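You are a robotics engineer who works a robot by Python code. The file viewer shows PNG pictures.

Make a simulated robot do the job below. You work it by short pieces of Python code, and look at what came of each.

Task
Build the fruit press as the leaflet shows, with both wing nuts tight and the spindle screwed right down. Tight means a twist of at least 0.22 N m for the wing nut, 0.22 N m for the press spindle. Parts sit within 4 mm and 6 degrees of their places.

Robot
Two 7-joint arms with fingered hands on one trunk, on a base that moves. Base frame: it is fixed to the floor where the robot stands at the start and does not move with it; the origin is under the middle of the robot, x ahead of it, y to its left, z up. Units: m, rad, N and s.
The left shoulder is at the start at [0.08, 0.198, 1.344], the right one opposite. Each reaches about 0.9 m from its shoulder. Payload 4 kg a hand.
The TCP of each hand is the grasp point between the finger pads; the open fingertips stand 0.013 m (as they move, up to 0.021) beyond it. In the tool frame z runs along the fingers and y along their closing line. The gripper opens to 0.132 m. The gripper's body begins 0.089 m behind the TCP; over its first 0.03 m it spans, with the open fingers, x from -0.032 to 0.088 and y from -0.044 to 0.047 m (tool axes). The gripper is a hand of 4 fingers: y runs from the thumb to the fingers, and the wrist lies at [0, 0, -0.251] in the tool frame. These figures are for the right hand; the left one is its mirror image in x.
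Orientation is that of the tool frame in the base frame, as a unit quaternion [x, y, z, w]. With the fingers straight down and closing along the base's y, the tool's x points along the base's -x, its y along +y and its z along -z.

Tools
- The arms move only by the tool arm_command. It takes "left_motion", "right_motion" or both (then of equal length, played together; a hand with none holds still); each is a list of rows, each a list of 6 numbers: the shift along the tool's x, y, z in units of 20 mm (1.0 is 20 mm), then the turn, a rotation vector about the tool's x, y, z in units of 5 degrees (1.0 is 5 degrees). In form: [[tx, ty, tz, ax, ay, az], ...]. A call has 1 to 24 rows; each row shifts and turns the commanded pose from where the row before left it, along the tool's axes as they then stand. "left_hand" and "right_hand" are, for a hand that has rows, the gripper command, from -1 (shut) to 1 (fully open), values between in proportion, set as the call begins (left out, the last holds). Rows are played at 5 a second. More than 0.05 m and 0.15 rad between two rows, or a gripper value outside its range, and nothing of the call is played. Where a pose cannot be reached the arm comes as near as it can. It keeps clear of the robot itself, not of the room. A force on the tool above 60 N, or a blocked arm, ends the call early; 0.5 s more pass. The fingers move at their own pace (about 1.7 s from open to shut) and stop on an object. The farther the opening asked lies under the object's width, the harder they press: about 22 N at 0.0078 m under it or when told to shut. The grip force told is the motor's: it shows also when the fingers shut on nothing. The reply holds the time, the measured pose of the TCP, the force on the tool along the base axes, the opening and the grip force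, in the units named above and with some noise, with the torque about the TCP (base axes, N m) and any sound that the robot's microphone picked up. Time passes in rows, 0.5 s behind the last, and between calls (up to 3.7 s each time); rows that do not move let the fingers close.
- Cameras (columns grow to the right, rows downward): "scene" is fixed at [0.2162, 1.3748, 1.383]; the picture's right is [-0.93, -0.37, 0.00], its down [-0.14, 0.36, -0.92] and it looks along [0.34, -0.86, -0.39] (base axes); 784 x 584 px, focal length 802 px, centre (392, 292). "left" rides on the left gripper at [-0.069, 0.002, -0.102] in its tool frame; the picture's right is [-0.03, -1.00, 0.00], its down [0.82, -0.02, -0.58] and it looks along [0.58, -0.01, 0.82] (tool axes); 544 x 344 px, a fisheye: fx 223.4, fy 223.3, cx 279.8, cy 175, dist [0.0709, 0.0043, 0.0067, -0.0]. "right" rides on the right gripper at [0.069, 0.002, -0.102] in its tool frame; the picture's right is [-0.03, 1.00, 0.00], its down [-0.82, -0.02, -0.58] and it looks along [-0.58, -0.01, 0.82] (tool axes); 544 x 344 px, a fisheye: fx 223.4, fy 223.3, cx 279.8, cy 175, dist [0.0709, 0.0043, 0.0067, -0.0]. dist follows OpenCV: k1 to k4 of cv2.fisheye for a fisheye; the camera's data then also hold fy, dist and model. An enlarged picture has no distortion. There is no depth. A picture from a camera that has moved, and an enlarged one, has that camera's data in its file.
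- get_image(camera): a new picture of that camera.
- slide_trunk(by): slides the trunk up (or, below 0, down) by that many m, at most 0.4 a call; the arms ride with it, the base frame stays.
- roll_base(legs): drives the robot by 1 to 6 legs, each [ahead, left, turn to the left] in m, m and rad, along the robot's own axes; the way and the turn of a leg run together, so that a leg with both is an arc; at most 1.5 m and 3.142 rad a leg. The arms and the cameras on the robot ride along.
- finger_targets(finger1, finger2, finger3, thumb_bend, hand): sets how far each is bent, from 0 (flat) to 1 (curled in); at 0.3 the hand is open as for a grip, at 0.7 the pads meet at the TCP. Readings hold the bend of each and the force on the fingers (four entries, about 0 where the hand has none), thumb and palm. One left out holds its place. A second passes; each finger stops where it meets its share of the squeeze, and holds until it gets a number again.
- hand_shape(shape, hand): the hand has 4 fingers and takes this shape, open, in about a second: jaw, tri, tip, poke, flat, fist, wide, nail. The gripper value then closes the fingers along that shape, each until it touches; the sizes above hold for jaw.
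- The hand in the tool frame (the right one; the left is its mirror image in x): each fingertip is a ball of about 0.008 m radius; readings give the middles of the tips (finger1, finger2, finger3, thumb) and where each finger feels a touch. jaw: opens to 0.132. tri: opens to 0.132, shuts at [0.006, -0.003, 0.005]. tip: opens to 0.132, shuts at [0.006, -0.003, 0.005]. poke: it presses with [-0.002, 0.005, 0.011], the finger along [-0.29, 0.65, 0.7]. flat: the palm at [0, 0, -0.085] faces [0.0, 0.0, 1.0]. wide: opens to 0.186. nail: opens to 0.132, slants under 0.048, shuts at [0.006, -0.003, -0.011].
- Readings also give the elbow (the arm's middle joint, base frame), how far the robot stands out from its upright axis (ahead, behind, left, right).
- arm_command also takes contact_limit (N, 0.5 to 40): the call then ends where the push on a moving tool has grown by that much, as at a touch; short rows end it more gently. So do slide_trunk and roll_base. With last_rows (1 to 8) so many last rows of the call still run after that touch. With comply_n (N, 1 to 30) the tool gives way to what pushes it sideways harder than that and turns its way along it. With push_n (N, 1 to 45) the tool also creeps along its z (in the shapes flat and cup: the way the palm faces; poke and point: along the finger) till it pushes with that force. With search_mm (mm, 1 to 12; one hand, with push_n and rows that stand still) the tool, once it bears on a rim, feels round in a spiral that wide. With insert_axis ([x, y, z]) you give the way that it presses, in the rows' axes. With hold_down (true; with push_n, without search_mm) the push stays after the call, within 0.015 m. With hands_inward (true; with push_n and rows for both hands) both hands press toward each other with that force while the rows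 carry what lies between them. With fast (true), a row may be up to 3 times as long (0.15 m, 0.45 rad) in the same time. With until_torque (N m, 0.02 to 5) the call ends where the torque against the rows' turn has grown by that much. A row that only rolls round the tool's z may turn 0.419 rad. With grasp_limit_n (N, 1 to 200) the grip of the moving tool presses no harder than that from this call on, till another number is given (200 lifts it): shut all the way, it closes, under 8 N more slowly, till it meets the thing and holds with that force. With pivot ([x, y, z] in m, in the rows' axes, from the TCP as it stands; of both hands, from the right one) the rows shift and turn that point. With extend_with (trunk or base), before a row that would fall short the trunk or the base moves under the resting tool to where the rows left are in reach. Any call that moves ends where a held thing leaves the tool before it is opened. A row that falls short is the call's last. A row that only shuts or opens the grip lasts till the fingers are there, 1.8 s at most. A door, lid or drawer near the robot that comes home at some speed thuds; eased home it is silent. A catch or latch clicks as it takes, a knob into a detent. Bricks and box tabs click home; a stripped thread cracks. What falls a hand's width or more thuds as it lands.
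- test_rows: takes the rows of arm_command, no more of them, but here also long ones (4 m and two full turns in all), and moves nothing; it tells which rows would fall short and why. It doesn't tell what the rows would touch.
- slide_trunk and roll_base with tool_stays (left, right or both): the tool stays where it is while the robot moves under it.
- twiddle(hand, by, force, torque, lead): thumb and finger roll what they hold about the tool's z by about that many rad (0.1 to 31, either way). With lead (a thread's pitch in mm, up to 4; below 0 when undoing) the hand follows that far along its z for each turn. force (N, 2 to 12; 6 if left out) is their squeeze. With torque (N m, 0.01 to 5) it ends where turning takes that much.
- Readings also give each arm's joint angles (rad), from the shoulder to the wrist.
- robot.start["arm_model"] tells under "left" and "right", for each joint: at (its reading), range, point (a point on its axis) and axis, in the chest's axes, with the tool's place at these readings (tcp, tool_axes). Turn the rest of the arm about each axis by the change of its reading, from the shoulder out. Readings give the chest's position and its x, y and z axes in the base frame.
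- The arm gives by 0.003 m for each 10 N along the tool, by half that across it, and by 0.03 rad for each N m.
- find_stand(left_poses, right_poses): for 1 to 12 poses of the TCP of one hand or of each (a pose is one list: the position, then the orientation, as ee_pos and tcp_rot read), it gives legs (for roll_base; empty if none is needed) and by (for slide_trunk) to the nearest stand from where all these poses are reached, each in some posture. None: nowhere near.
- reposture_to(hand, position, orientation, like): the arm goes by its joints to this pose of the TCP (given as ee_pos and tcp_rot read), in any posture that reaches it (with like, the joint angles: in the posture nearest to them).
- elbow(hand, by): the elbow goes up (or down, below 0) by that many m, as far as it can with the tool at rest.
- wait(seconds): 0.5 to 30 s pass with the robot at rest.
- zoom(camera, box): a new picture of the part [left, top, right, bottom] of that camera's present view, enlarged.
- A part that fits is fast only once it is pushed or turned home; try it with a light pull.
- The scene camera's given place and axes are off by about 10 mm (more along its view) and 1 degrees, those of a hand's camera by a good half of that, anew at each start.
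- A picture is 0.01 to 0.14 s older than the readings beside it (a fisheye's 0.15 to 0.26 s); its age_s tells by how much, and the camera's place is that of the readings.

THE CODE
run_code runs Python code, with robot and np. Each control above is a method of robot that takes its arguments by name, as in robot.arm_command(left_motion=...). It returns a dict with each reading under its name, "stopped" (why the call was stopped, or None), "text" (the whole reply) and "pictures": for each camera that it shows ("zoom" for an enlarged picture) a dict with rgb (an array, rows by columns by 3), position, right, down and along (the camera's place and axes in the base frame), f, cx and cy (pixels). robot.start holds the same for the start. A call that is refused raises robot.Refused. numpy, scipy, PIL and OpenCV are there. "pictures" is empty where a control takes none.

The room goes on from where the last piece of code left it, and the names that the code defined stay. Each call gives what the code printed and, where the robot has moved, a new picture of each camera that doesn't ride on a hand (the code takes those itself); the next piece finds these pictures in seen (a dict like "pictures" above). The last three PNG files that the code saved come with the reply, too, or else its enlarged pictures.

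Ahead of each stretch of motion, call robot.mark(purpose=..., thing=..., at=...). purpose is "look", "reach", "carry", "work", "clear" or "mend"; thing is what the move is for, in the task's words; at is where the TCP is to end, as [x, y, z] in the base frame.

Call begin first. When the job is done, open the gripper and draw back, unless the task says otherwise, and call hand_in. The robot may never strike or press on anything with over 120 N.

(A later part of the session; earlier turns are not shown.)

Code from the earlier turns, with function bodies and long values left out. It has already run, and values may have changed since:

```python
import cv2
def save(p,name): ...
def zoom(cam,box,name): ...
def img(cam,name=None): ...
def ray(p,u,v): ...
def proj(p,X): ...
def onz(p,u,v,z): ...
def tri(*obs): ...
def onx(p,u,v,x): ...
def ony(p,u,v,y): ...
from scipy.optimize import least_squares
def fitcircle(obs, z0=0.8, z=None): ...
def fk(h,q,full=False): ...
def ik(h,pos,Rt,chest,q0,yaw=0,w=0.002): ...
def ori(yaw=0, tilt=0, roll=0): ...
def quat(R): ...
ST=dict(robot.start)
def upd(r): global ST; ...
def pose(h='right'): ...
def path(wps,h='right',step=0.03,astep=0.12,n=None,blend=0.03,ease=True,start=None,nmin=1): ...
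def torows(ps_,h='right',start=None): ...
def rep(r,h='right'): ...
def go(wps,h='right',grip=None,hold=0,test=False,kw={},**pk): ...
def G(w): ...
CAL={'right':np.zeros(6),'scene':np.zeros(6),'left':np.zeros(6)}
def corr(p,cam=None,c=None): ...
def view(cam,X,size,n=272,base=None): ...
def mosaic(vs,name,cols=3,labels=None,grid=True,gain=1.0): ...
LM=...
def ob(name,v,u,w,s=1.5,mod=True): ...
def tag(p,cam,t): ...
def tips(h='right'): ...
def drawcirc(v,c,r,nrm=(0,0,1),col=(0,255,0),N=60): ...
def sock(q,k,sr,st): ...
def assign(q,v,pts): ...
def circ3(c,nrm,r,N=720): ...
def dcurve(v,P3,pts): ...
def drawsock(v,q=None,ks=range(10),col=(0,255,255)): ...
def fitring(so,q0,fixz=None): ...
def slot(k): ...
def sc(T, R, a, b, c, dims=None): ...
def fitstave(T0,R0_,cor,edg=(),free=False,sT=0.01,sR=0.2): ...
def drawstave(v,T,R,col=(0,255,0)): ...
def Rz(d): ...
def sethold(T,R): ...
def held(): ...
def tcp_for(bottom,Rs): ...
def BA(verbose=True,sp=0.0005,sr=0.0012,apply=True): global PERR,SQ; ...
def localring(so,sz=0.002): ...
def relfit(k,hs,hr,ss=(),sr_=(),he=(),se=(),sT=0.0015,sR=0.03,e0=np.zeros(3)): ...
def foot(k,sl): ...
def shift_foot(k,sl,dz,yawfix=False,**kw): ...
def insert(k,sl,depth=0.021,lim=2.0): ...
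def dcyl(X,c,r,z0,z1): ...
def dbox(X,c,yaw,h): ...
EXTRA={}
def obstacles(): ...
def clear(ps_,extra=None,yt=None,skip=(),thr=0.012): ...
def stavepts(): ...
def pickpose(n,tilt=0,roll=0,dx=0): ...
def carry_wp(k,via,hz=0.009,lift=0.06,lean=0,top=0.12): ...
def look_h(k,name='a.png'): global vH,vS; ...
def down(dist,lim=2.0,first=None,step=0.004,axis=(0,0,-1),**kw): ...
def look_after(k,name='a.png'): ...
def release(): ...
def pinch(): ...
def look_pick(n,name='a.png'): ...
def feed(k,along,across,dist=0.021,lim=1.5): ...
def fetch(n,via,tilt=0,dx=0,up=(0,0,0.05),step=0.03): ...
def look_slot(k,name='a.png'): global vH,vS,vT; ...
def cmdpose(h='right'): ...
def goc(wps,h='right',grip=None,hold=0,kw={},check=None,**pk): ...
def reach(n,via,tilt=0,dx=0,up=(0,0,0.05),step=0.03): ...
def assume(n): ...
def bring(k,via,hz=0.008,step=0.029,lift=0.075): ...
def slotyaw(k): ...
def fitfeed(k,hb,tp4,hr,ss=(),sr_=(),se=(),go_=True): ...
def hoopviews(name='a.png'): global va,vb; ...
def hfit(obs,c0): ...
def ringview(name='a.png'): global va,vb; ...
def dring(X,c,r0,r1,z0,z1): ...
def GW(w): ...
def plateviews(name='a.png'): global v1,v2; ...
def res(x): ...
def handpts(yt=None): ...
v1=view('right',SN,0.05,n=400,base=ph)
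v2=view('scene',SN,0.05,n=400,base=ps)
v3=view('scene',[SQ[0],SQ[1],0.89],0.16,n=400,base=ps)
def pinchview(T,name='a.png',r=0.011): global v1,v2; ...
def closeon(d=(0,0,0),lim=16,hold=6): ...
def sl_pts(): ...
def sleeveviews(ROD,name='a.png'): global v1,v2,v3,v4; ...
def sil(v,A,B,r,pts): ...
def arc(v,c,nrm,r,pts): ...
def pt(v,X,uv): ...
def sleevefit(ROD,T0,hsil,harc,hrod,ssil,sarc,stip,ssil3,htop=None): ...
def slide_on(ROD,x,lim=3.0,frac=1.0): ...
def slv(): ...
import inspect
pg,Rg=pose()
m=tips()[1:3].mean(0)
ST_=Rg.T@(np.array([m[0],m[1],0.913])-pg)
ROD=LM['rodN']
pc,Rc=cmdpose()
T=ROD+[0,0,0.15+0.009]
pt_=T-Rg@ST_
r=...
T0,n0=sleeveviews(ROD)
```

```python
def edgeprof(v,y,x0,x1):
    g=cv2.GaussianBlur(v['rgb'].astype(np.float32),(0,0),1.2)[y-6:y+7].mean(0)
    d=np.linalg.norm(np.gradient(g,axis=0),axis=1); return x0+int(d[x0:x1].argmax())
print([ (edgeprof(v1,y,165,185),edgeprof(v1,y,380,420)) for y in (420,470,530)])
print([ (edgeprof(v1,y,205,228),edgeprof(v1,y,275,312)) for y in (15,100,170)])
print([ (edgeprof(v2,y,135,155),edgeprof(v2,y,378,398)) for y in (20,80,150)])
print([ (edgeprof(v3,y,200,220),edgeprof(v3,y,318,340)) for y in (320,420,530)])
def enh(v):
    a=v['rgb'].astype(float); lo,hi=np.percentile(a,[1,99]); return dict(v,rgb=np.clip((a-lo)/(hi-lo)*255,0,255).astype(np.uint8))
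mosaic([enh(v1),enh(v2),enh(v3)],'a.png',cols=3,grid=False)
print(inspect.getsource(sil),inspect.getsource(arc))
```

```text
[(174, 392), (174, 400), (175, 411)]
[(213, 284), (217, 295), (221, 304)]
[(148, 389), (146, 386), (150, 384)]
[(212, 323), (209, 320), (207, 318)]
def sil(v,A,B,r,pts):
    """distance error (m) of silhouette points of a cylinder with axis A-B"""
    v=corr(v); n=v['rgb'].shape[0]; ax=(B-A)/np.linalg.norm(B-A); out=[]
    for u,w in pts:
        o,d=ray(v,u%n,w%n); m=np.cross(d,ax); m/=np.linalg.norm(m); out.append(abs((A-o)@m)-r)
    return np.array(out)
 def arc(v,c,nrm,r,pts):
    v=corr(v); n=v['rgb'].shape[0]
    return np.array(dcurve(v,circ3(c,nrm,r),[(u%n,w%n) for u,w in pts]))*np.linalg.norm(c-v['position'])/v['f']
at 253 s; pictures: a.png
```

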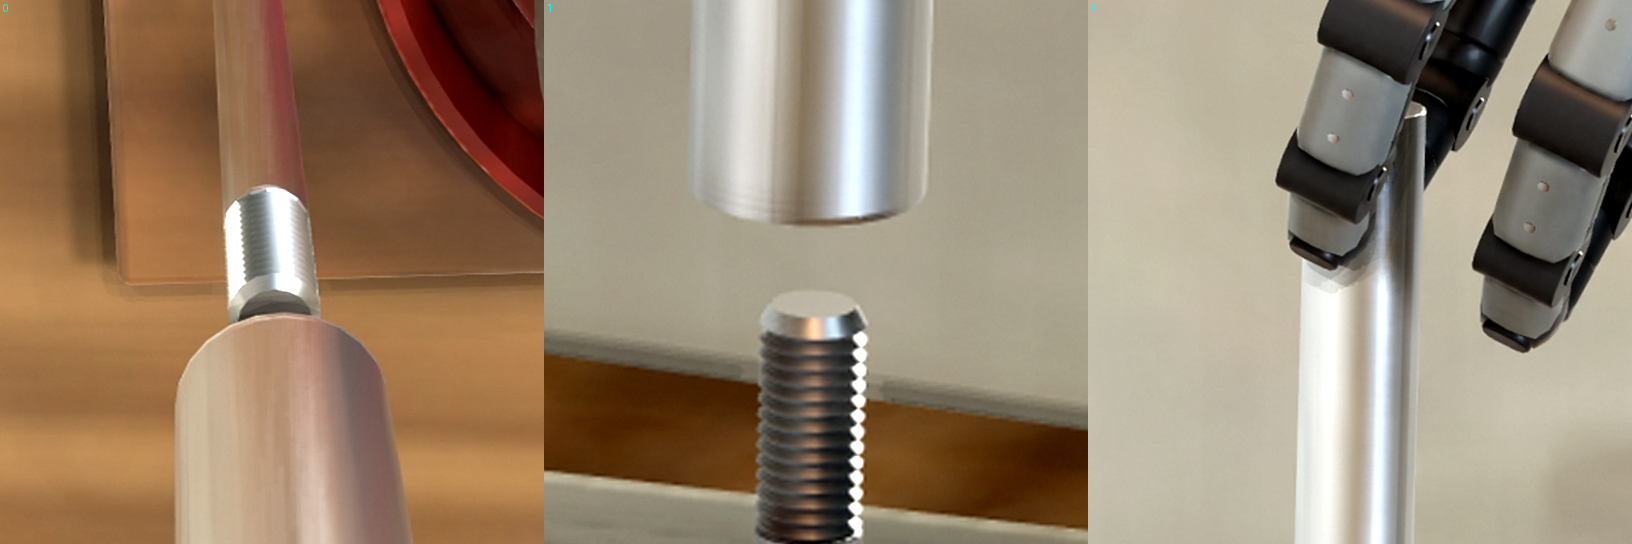

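```python
def sleevefit2(ROD,T0,hsil,harc,hrod,htip,ssil,sarc,stip,ssil3):
    def res(x):
        B=x[:3]; n=np.array([x[3],x[4],1.]); n/=np.linalg.norm(n); T=B+0.15*n; e=x[5:8]; so=x[8:11]; Z=np.array([0,0,1.])
        return np.r_[sil(v1,B-e,T-e,0.011,hsil)/2e-4,arc(v1,B-e+n*0.0003,n,0.0109,harc)/2e-4,sil(v1,ROD-e,ROD-e-Z,0.0049,hrod)/2e-4,arc(v1,ROD-e,Z,0.0038,htip)/2e-4 if htip else [],
          sil(v2,B+so,T+so,0.011,ssil)/2e-4,arc(v2,B+so+n*0.0003,n,0.0109,sarc)/2e-4,pt(v2,ROD+so,stip)/2e-4,sil(v3,B+so,T+so,0.011,ssil3)/4e-4,e/0.0025,so/0.001,x[3:5]/0.015]
    s=least_squares(res,np.r_[T0-[0,0,0.15],np.zeros(8)],x_scale=[1e-3]*3+[0.01]*2+[1e-3]*6); x=s.x
    print('foot-rod mm',((x[:3]-ROD)*1000).round(2),'lean deg',np.degrees(x[3:5]).round(2),'e',x[5:8],'res',s.fun[:-8].round(1)); return x
x=sleevefit2(ROD,T0,[(174,420),(174,470),(175,530),(392,420),(400,470),(410,530)],[(187,365),(211,337),(245,318),(280,312),(312,317),(345,333),(372,358)],[(213,15),(217,100),(221,170),(284,15),(295,100),(304,170)],[(246,303),(275,289),(303,300)],
  [(147,20),(146,80),(144,150),(390,20),(387,80),(385,150)],[(186,212),(266,225),(336,218)],(270,304),[(212,320),(209,420),(207,530),(331,320),(328,420),(326,530)])
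```

```text
foot-rod mm [ 2.32 -0.06 11.8 ] lean deg [-0.61  0.43] e [-0.0013 -0.0002  0.0001] res [-0.8 -0.3 -0.3  0.2 -0.3 -0.8  1.5  1.2  0.7  0.6  1.3  1.9  0.8  0.9  0.9  0.5  0.3  0.6  0.9 -2.1 -3.1 -2.2 -0.4 -0.8 -0.8  1.4  1.   1.3 -0.5
 -1.4 -1.2  5.3  3.2  0.   0.2 -0.2 -0.3 -0.3  0.3]
at 253 s; pictures: none, as the robot has not moved
```

```python
old=(v1,v2,v3)
T0,n0=sleeveviews(ROD,'b.png')
vs=[v1,v2]
for i in range(2):
    vs+=[view('right',ROD+[0,0,-0.01],0.06,n=544),view('scene',ROD+[0,0,0.003],0.05,n=544)]
mosaic([enh(v) for v in (vs[0],vs[2],vs[4],vs[1],vs[3],vs[5])],'a.png',cols=3,grid=False)
import os; os.remove('b.png')
```

```text
T [0.5908 0.2222 1.1317] B [0.5908 0.2222 0.9817] rod [0.5901 0.2225 0.9716]
at 253 s; pictures: a.png
```

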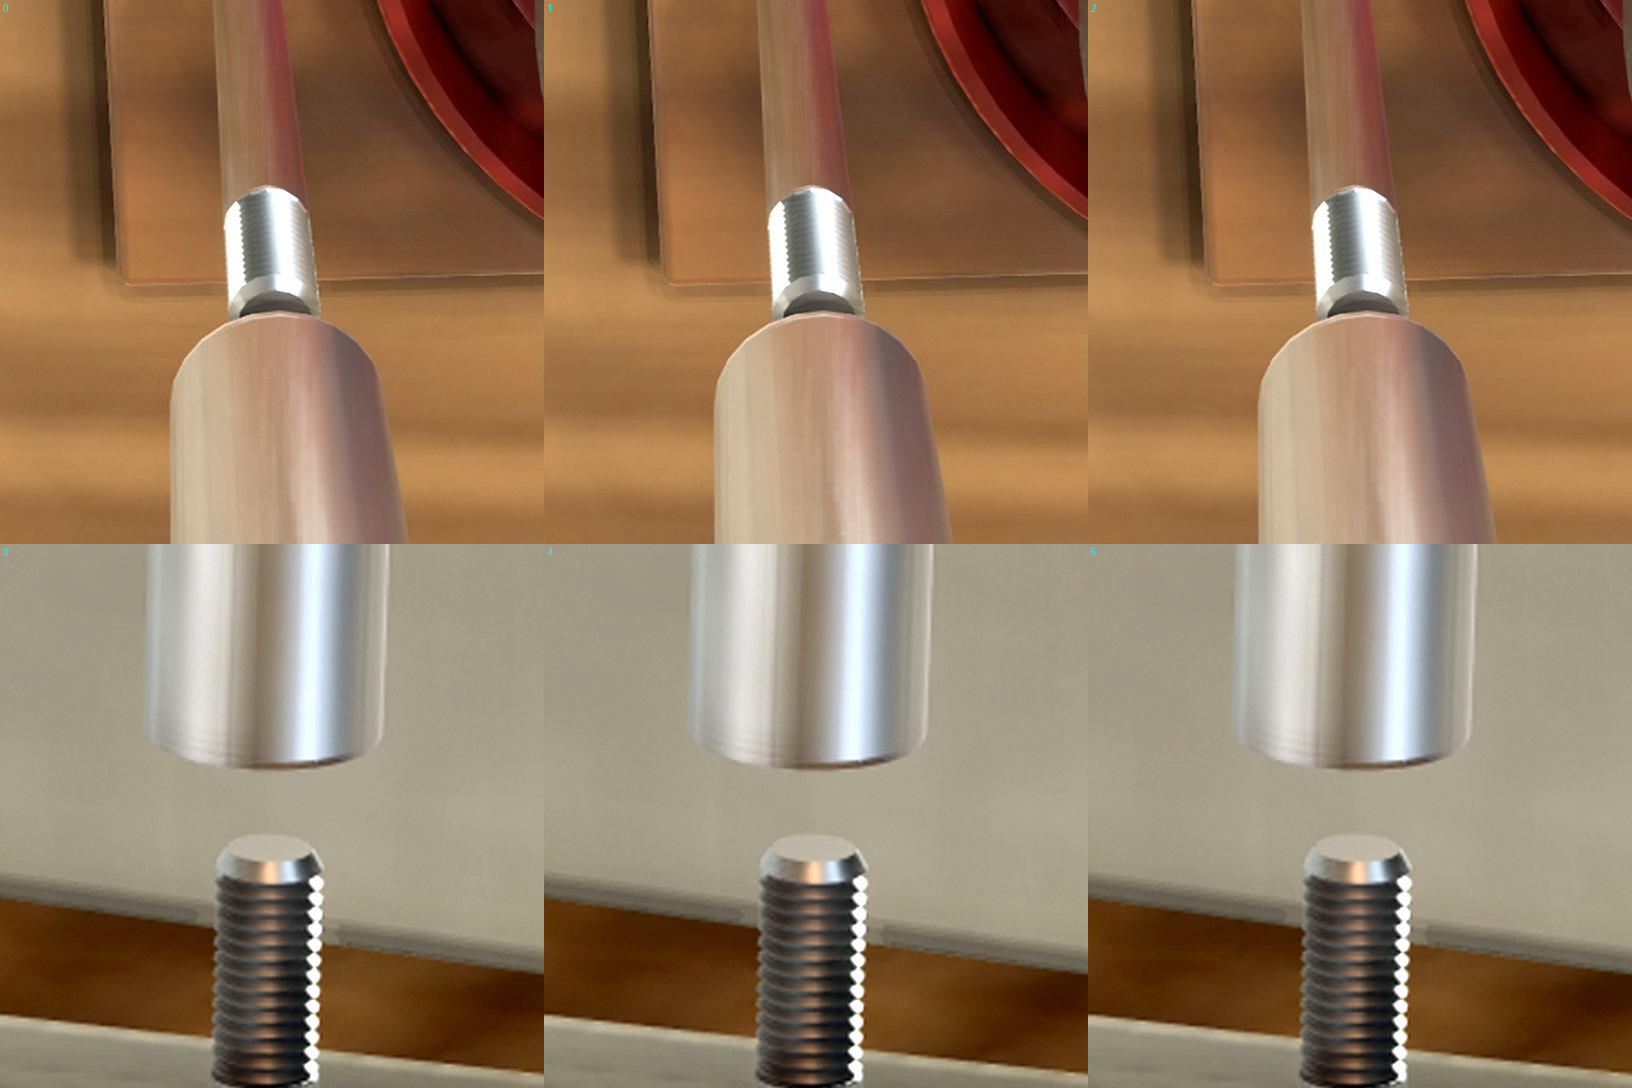

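```python
for c in ('right','scene','right','left'):
    r_=robot.get_image(camera=c); p_=r_['pictures'][c]
    print(c,r_.get('t'),p_.get('age_s'),r_['text'][:200].replace('\n',' | '))
print(v1['position'],v1['along'],v1['f'],CAL)
vl=view('left',ROD+[0,0,0.003],0.08,n=544)
mosaic([enh(vl)],'a.png',cols=1,grid=True)
```

```text
right None 0.159 taken
scene None 0.075 taken
right None 0.159 taken
left None 0.183 taken
[0.4734 0.2118 1.1782] [ 0.474   0.0435 -0.8795] 2233.019268446624 {'right': array([-0.0073, -0.0021,  0.0036,  0.0012, -0.008 ,  0.0072]), 'scene': array([-0.0009, -0.0014, -0.0103, -0.0075,  0.0011, -0.0059]), 'left': array([0., 0., 0., 0., 0., 0.])}
at 253 s; pictures: a.png
```

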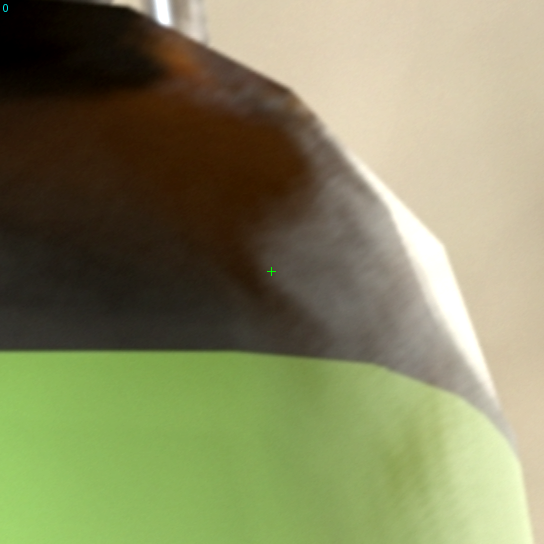

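```python
r=upd(robot.wait(seconds=0.8)); rep(r); print(r['right_finger forces'],r['right_touch'])
T0,n0=sleeveviews(ROD,'a.png')
mosaic([enh(v1),enh(v2),enh(v3)],'a.png',cols=3,grid=False)
```

```text
t=253.6 stop=None pos=[0.5725 0.2219 1.1129] ypr=[  1.85 -21.9    0.11] F=[0.2, 0.4, -1.1] T=[0.0, 0.03, 0.02] w=0.003 ff=7.3 q=[-0.65 -0.36  1.52  1.2   1.67  2.78  0.82] chest=[0.1221, 0.2021, 1.3427]
[0.0, 4.6, 4.6, 0.1, 0.1, 0.0] [None, [-0.0175, 0.0107, 0.0041], [-0.019, -0.0103, 0.0048], None]
T [0.5905 0.2224 1.1321] B [0.5905 0.2224 0.9821] rod [0.5901 0.2225 0.9716]
at 254 s; pictures: scene, a.png
```

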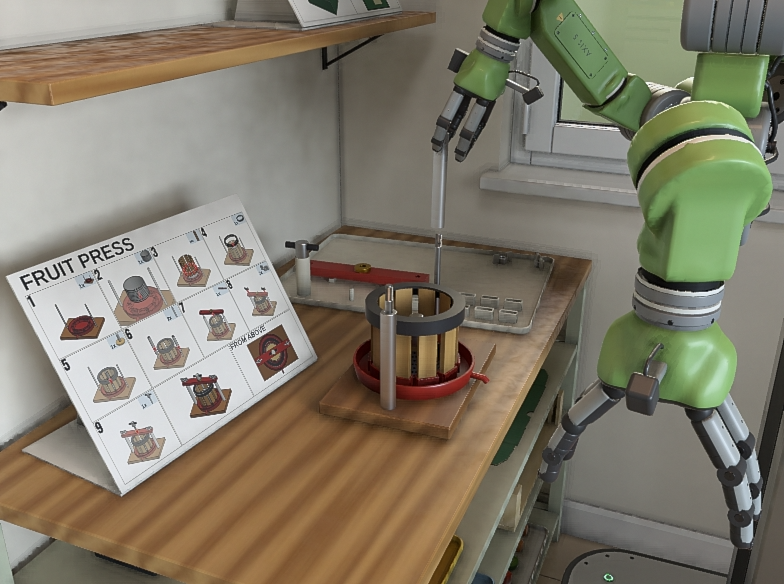

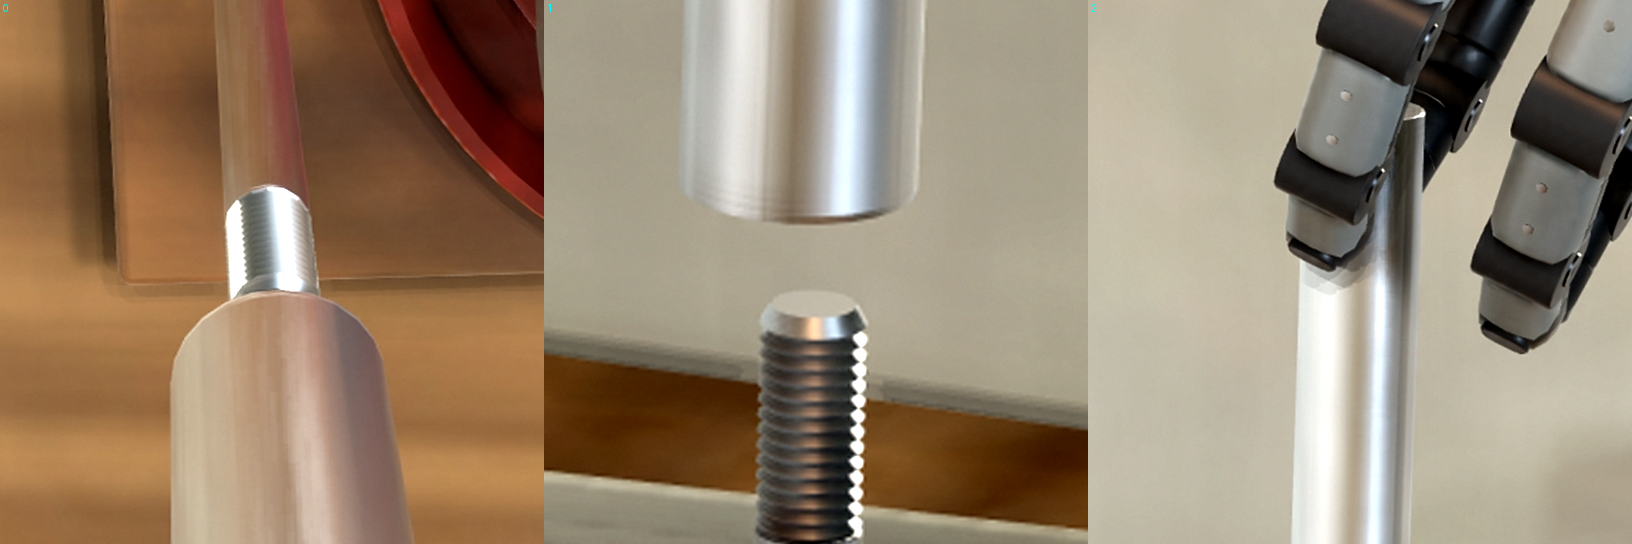

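```python
def shift2(a,b,box):
    A=cv2.cvtColor(a['rgb'],cv2.COLOR_RGB2GRAY).astype(np.float32); B=cv2.cvtColor(b['rgb'],cv2.COLOR_RGB2GRAY).astype(np.float32)
    x0,y0,x1,y1=box; m=cv2.matchTemplate(B,A[y0:y1,x0:x1],cv2.TM_CCOEFF_NORMED); j,i=np.unravel_index(m.argmax(),m.shape); return int(i-x0),int(j-y0),round(float(m.max()),2)
ref=(v1,v2); vs=[]
for w in (1.0,0.5,0.5):
    r=upd(robot.wait(seconds=w))
    a=view('right',ROD+[0,0,-0.01],0.06,n=544); b=view('scene',ROD+[0,0,0.003],0.05,n=544); vs+=[a,b]
    print(r['t'],pose()[0],'hand foot',shift2(ref[0],a,(150,315,410,470)),'hand rod',shift2(ref[0],a,(200,150,330,250)),'scene foot',shift2(ref[1],b,(110,60,410,245)),r['right_finger forces'])
mosaic([enh(v) for v in vs[0::2]+vs[1::2]],'a.png',cols=3,grid=False)
```

```text
254.9 [0.5725 0.2219 1.1129] hand foot (1, 15, 0.99) hand rod (0, 0, 1.0) scene foot (-9, -1, 1.0) [0.0, 4.6, 4.6, 0.0, 0.0, 0.1]
255.4 [0.5724 0.2219 1.1129] hand foot (0, 14, 0.99) hand rod (0, 0, 1.0) scene foot (-1, 0, 1.0) [0.0, 4.6, 4.6, 0.1, 0.0, 0.0]
255.9 [0.5724 0.2219 1.1129] hand foot (0, 10, 0.99) hand rod (0, 0, 1.0) scene foot (0, 0, 1.0) [0.0, 4.7, 4.6, 0.1, 0.1, 0.0]
at 256 s; pictures: scene, a.png
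```

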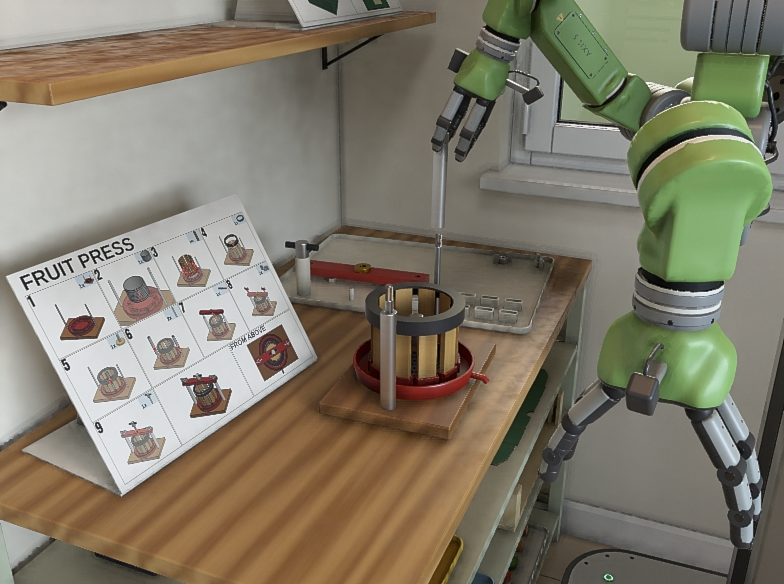

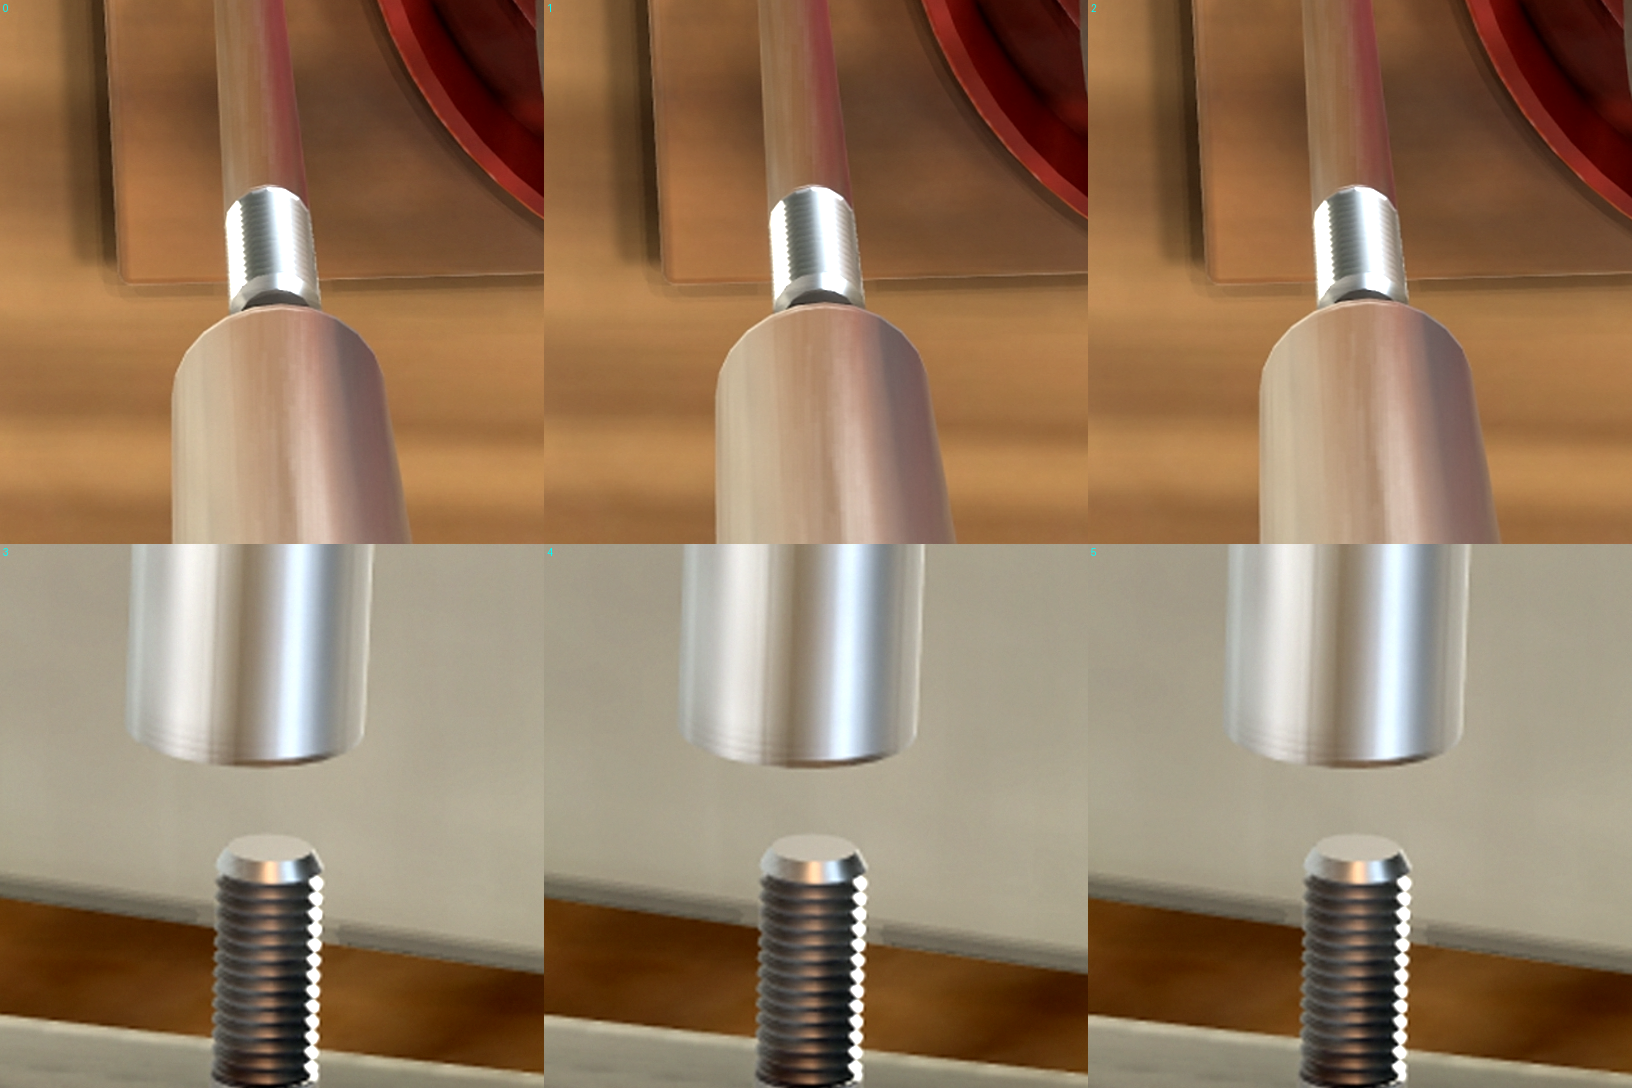

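```python
p0,Rn=pose(); d=np.array([-0.0022,0.0004,0])
ps_=[(p0+d*f+[0,0,-z],Rn) for f,z in ((1/3,0.002),(2/3,0.0045),(1,0.007),(1,0.0085),(1,0.0092))]
r=upd(robot.arm_command(right_motion=torows(ps_))); rep(r); print(pose()[0]-p0,r['right_finger forces'])
T0,n0=sleeveviews(ROD,'a.png')
print('hand rod',shift2(ref[0],v1,(200,150,330,230)),'hand foot',shift2(ref[0],v1,(150,315,410,470)),'scene foot',shift2(ref[1],v2,(110,60,410,215)))
mosaic([enh(v1),enh(v2),enh(v3)],'a.png',cols=3,grid=False)
```

```text
t=256.9 stop=None pos=[0.5713 0.2222 1.1038] ypr=[  1.85 -21.9    0.11] F=[-0.2, 0.7, -0.4] T=[0.02, -0.02, 0.0] w=0.003 ff=6.8 q=[-0.66 -0.36  1.47  1.25  1.69  2.76  0.85] chest=[0.122, 0.2021, 1.3427]
   >> right joints allow a turn about the tool's z of: [2.269, -4.014]
[-0.0011  0.0003 -0.0091] [0.0, 4.6, 4.6, 0.0, 0.0, 0.0]
T [0.5893 0.2227 1.123 ] B [0.5893 0.2227 0.973 ] rod [0.5901 0.2225 0.9716]
hand rod (-3, 9, 0.99) hand foot (6, -28, 0.97) scene foot (5, 107, 0.99)
at 258 s; pictures: scene, a.png
```

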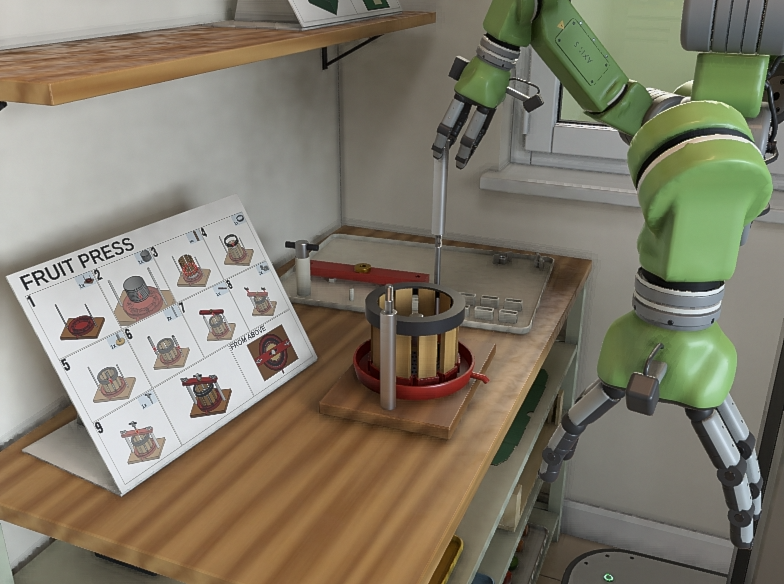

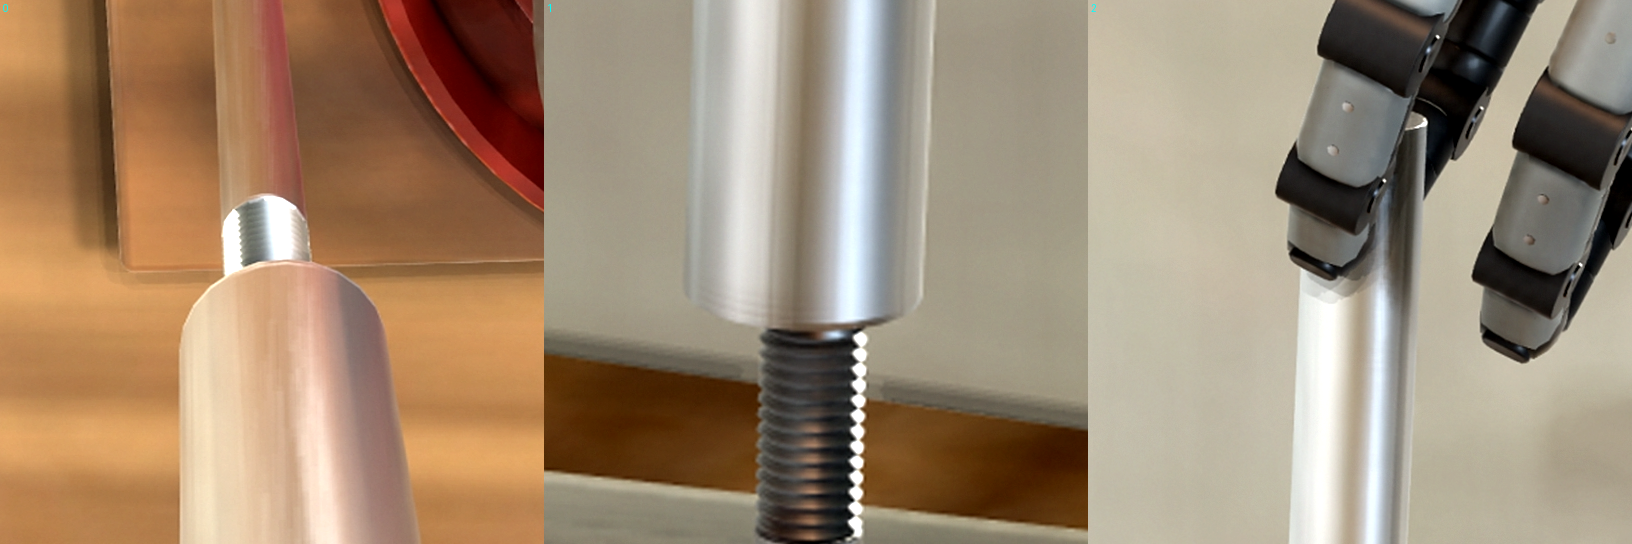

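```python
p0,Rn=pose(); d=np.array([-0.0008,-0.0009,0]); h=0.0012; L=np.array([0.0012,-0.0007,0])
zs=[-0.002,-0.005,-0.010]+list(np.linspace(-0.02,-0.185,15))+[-0.190,-0.195]
ps_=[(p0+d*0.5+[0,0,-0.0003],Rn),(p0+d+[0,0,-0.0007],Rn)]+[(p0+d+L*np.clip((-z-0.008)/0.06,0,1)+[0,0,z-h],Rn) for z in zs]
rows=torows(ps_); print(len(rows),robot.test_rows(right_motion=rows)['text'][:120]); clear(ps_,skip=('rodN',))
r=upd(robot.arm_command(right_motion=rows,contact_limit=3.0)); rep(r); dep=(p0-pose()[0])[2]-h; print('depth mm',dep*1000,r['right_finger forces'],r['right_touch'])
T0,n0=sleeveviews(ROD,'a.png')
```

```text
22 every row is in reach
right fingertips at the last pose, as now bent (base frame): [[0.555, 0.226, 0.895], [0.588, 0.237
22 rows; close to: {}
t=266.5 stop=stopped in row 22 (right hand): the force on the tool changed by as much as was asked; the commanded pose now lies on the row's line, as far along as the tool got pos=[0.5697 0.2203 0.9147] ypr=[  1.97 -22.04   0.08] F=[-0.1, 1.0, -1.1] T=[0.02, 0.03, 0.05] w=0.0027 ff=7.6 q=[-0.65 -0.34  0.82  1.52  2.22  2.06  1.44] chest=[0.1228, 0.2027, 1.347]
   >> right joints allow a turn about the tool's z of: [1.571, -4.712] | stopped in row 22 (right hand): the force on the tool changed by as much as was asked; the commanded pose now lies on the row's line, as far along as the tool got
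depth mm 187.89999999999992 [0.1, 5.1, 4.4, 0.0, 0.0, 0.1] [None, [-0.0174, 0.0106, 0.0046], [-0.0191, -0.0087, 0.0046], None]
T [0.5876 0.2209 0.9339] B [0.588  0.2208 0.7839] rod [0.5901 0.2225 0.9716]
at 267 s; pictures: scene, a.png
```

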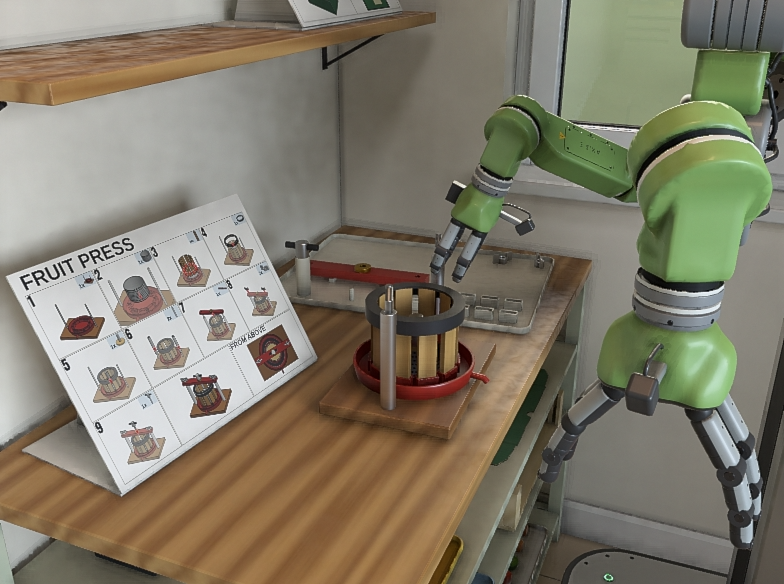

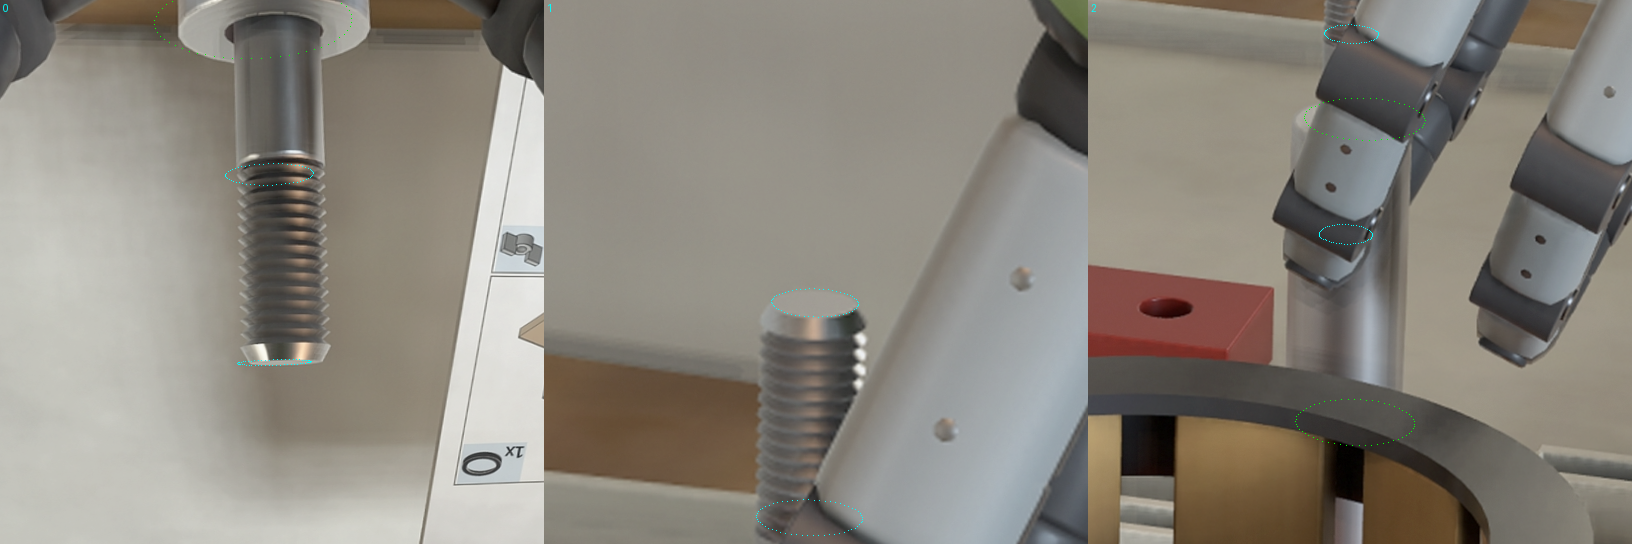

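```python
p0,Rn=pose()
ps_=[(p0+[0,0,-z],Rn) for z in (0.002,0.0035,0.005,0.006)]
r=upd(robot.arm_command(right_motion=torows(ps_),contact_limit=3.5)); rep(r); print(pose()[0]-p0,r['right_finger forces'],r['right_touch'])
ps=img('scene'); ph=img('right')
vs=[view('scene',np.r_[LM[k][:2],0.948],0.07,n=544,base=ps) for k in ('rodN','rodF')]+[view('right',np.r_[LM['rodN'][:2],0.948],0.07,n=544,base=ph)]
vs=[drawcirc(drawcirc(v,np.r_[LM[k][:2],0.9305],0.011),LM[k],0.004) for v,k in zip(vs,('rodN','rodF','rodN'))]
mosaic(vs,'a.png',cols=3,grid=False,gain=1.2)
```

```text
t=268.1 stop=stopped in row 4 (right hand): the force on the tool changed by as much as was asked; the commanded pose now lies on the row's line, as far along as the tool got pos=[0.5704 0.2204 0.9121] ypr=[  2.09 -22.04   0.06] F=[-0.5, 0.4, 2.1] T=[0.02, 0.0, 0.02] w=0.0028 ff=7.1 q=[-0.65 -0.34  0.81  1.52  2.23  2.05  1.45] chest=[0.1223, 0.2026, 1.347]
   >> right joints allow a turn about the tool's z of: [1.571, -4.712] | stopped in row 4 (right hand): the force on the tool changed by as much as was asked; the commanded pose now lies on the row's line, as far along as the tool got
[ 0.0007  0.0001 -0.0026] [0.1, 6.1, 5.3, 0.0, 0.1, 0.1] [None, [-0.0176, 0.011, 0.0044], [-0.0187, -0.0094, 0.0033], None]
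at 268 s; pictures: scene, a.png
```

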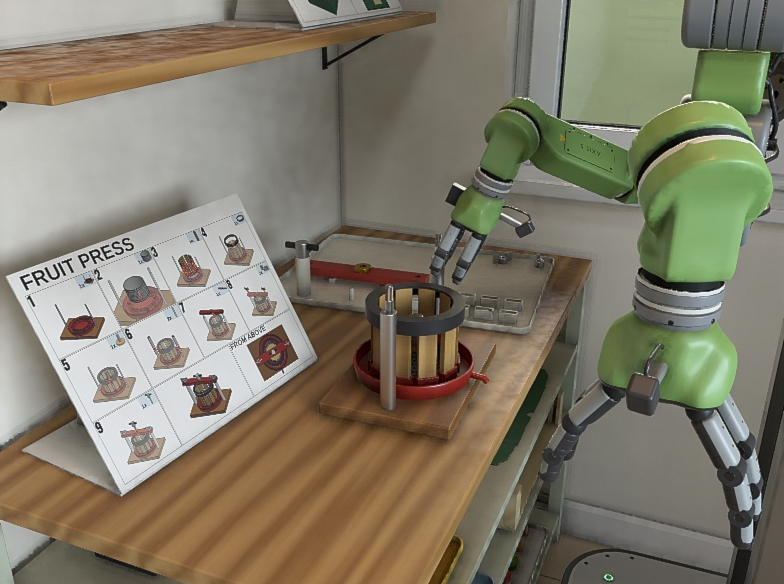

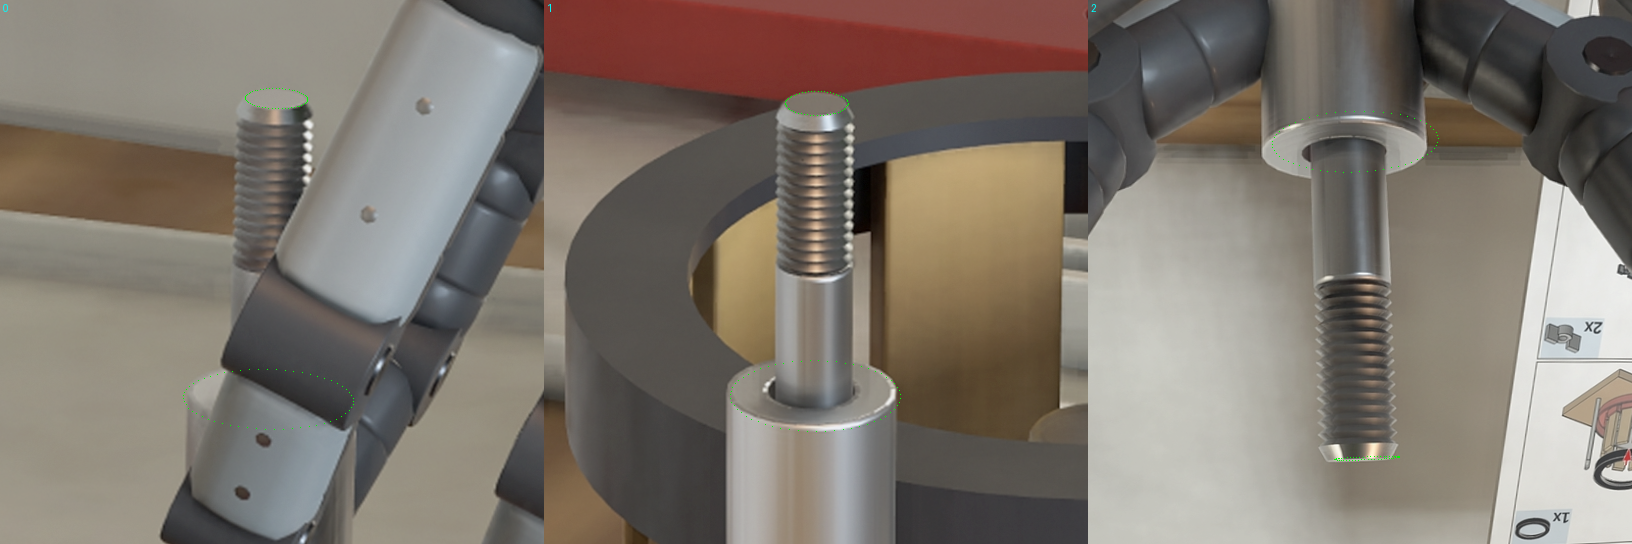

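```python
EXTRA['sleeve2']=lambda X:dcyl(X,LM['rodN'],0.011,0.78,0.9305)
ps=img('scene')
vs=[view('scene',X,s,n=544,base=ps) for X,s in (((0.8243,-0.009,0.785),0.16),((0.905,0.093,0.82),0.16),((0.72,-0.017,0.78),0.08))]
mosaic(vs,'a.png',cols=3,gain=1.2)
ch=np.array(ST['chest position']); q0=np.array(ST['right_joint angles'])
for dz in (-0.08,-0.10,-0.13):
    for tl in (0,6,10,14):
        print(dz,tl,ik('right',np.array([0.8243,-0.0092,0.784]),ori(4,tl),ch+[0,0,dz],np.array([-0.15,0.375,0.304,1.173,2.55,1.77,1.141])))
print([j['range'] for j in robot.start['arm_model']['right']['joints']] if 'joints' in robot.start['arm_model']['right'] else robot.start['arm_model']['right'])
```

```text
-0.08 0 (array([ 0.0226,  1.2039, -0.2081,  0.3316,  2.6944,  1.5284,  1.0314]), np.float64(0.00748156057956304), np.float64(0.043157489685096154))
-0.08 6 (array([ 0.0267,  0.9917, -0.0509,  0.5113,  2.6721,  1.6099,  0.993 ]), np.float64(0.00010063358687904861), np.float64(0.0005502889483064011))
-0.08 10 (array([0.0295, 0.8175, 0.0593, 0.6762, 2.6621, 1.6513, 0.9728]), np.float64(4.058209682385662e-05), np.float64(0.0002126183879236093))
-0.08 14 (array([0.0326, 0.7012, 0.1184, 0.7934, 2.6749, 1.6393, 0.9746]), np.float64(2.503362044422068e-05), np.float64(0.00012046712934101014))
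-0.1 0 (array([ 0.0226,  1.2326, -0.2059,  0.3333,  2.6692,  1.5917,  1.0062]), np.float64(0.004532264266967887), np.float64(0.02665194734814999))
-0.1 6 (array([0.0266, 0.9305, 0.0226, 0.5869, 2.6226, 1.726 , 0.9445]), np.float64(5.663954088698018e-05), np.float64(0.0003325907714122691))
-0.1 10 (array([0.0295, 0.7868, 0.1095, 0.7246, 2.623 , 1.7415, 0.935 ]), np.float64(2.8744912154490084e-05), np.float64(0.00017125347123799178))
-0.1 14 (array([0.0326, 0.6803, 0.1612, 0.8335, 2.6396, 1.7212, 0.9411]), np.float64(1.8397812717422227e-05), np.float64(0.00010644260382545187))
-0.13 0 (array([ 0.0226,  1.2515, -0.1805,  0.3522,  2.6224,  1.7033,  0.9594]), np.float64(0.0007967912842909989), np.float64(0.00480410722421617))
-0.13 6 (array([0.0266, 0.8806, 0.1065, 0.6551, 2.5581, 1.8654, 0.8811]), np.float64(3.1908438579396555e-05), np.float64(0.0002266085945458044))
-0.13 10 (array([0.0295, 0.7579, 0.1774, 0.7745, 2.5664, 1.863 , 0.8801]), np.float64(1.7979142947038882e-05), np.float64(0.00014191555639754186))
-0.13 14 (array([0.0326, 0.6605, 0.2222, 0.8765, 2.5872, 1.8353, 0.8911]), np.float64(1.1638241444039704e-05), np.float64(9.770327583966514e-05))
{'at': [-0.49096, -0.95941, 1.44042, 1.5776, 1.85302, 2.85344, 0.77318], 'range': [[-1.8675, 1.8675], [-1.15192, 2.16421], [-0.45379, 1.65806], [0.03491, 2.56563], [-2.86234, 2.86234], [-2.86234, 2.86234], [-3.00197, 3.00197]], 'point': [[0.0792, -0.1977, 0.1002], [0.0793, -0.1977, 0.0002], [-0.042, -0.2625, -0.0963], [0.0548, -0.2108, -0.2285], [0.1458, -0.1622, -0.2145], [0.3073, -0.0758, -0.1171], [0.3074, -0.0758, -0.1871]], 'axis': [[0.0005, 0.0001, -1.0], [0.4715, -0.8819, 0.0001], [0.4715, -0.8819, 0.0001], [0.4715, -0.8819, 0.0001], [0.7787, 0.4164, 0.4693], [0.62, 0.6049, -0.4997], [0.0006, 0.0001, -1.0]], 'slides':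 [False, False, False, False, False, False, False], 'tcp': [0.3075, -0.0758, -0.3684], 'tool_axes': [[-1.0, 0.0, -0.0006], [0.0, 1.0, 0.0001], [0.0006, 0.0001, -1.0]]}
at 268 s; pictures: a.png
```

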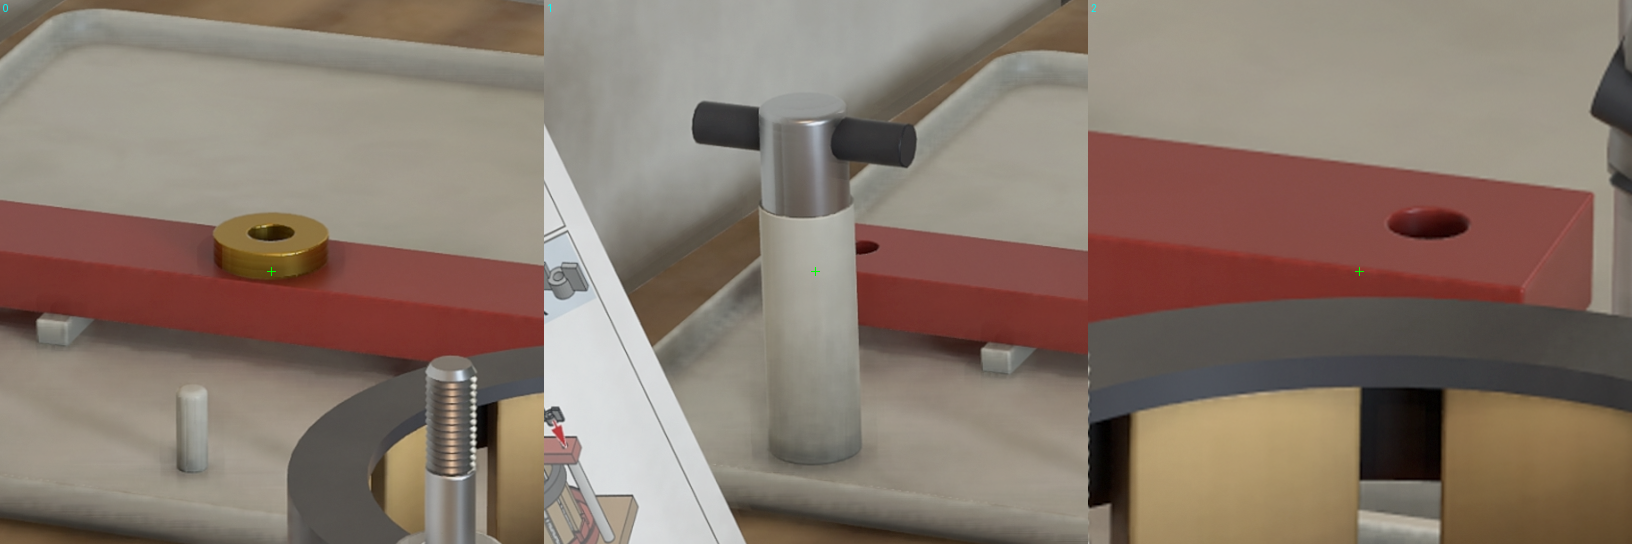

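```python
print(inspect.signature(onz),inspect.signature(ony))
bn,bf=LM['barN'],LM['barF']; u=(bf-bn); u[2]=0; print(np.linalg.norm(u),np.degrees(np.arctan2(u[1],u[0]))); u/=np.linalg.norm(u); w=np.array([-u[1],u[0],0]); BC=(bn+bf)/2
for v,pts in ((vs[0],[(5,201),(540,265),(5,251),(540,320)]),(vs[2],[(1592-1088,192),(1524-1088,288),(5,131),(5,234)])):
    for p_ in pts:
        X=onz(corr(v),*p_,0.7892); print(p_,X,'along',round((X-BC)@u,4),'across',round((X-BC)@w,4))
print(np.linalg.norm(LM['rodF']-LM['rodN']),np.degrees(np.arctan2(*(LM['rodF']-LM['rodN'])[[1,0]])))
```

```text
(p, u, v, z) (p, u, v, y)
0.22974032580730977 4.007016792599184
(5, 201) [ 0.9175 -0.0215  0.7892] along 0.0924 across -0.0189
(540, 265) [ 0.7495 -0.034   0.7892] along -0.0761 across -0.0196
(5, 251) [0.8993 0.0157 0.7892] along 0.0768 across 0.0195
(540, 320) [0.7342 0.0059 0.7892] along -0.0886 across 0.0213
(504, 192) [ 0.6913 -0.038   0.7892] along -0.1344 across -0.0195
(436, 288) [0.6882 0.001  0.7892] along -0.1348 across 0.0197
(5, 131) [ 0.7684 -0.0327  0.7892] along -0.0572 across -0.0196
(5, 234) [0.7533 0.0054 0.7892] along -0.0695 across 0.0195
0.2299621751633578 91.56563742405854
at 268 s; pictures: none, as the robot has not moved
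```

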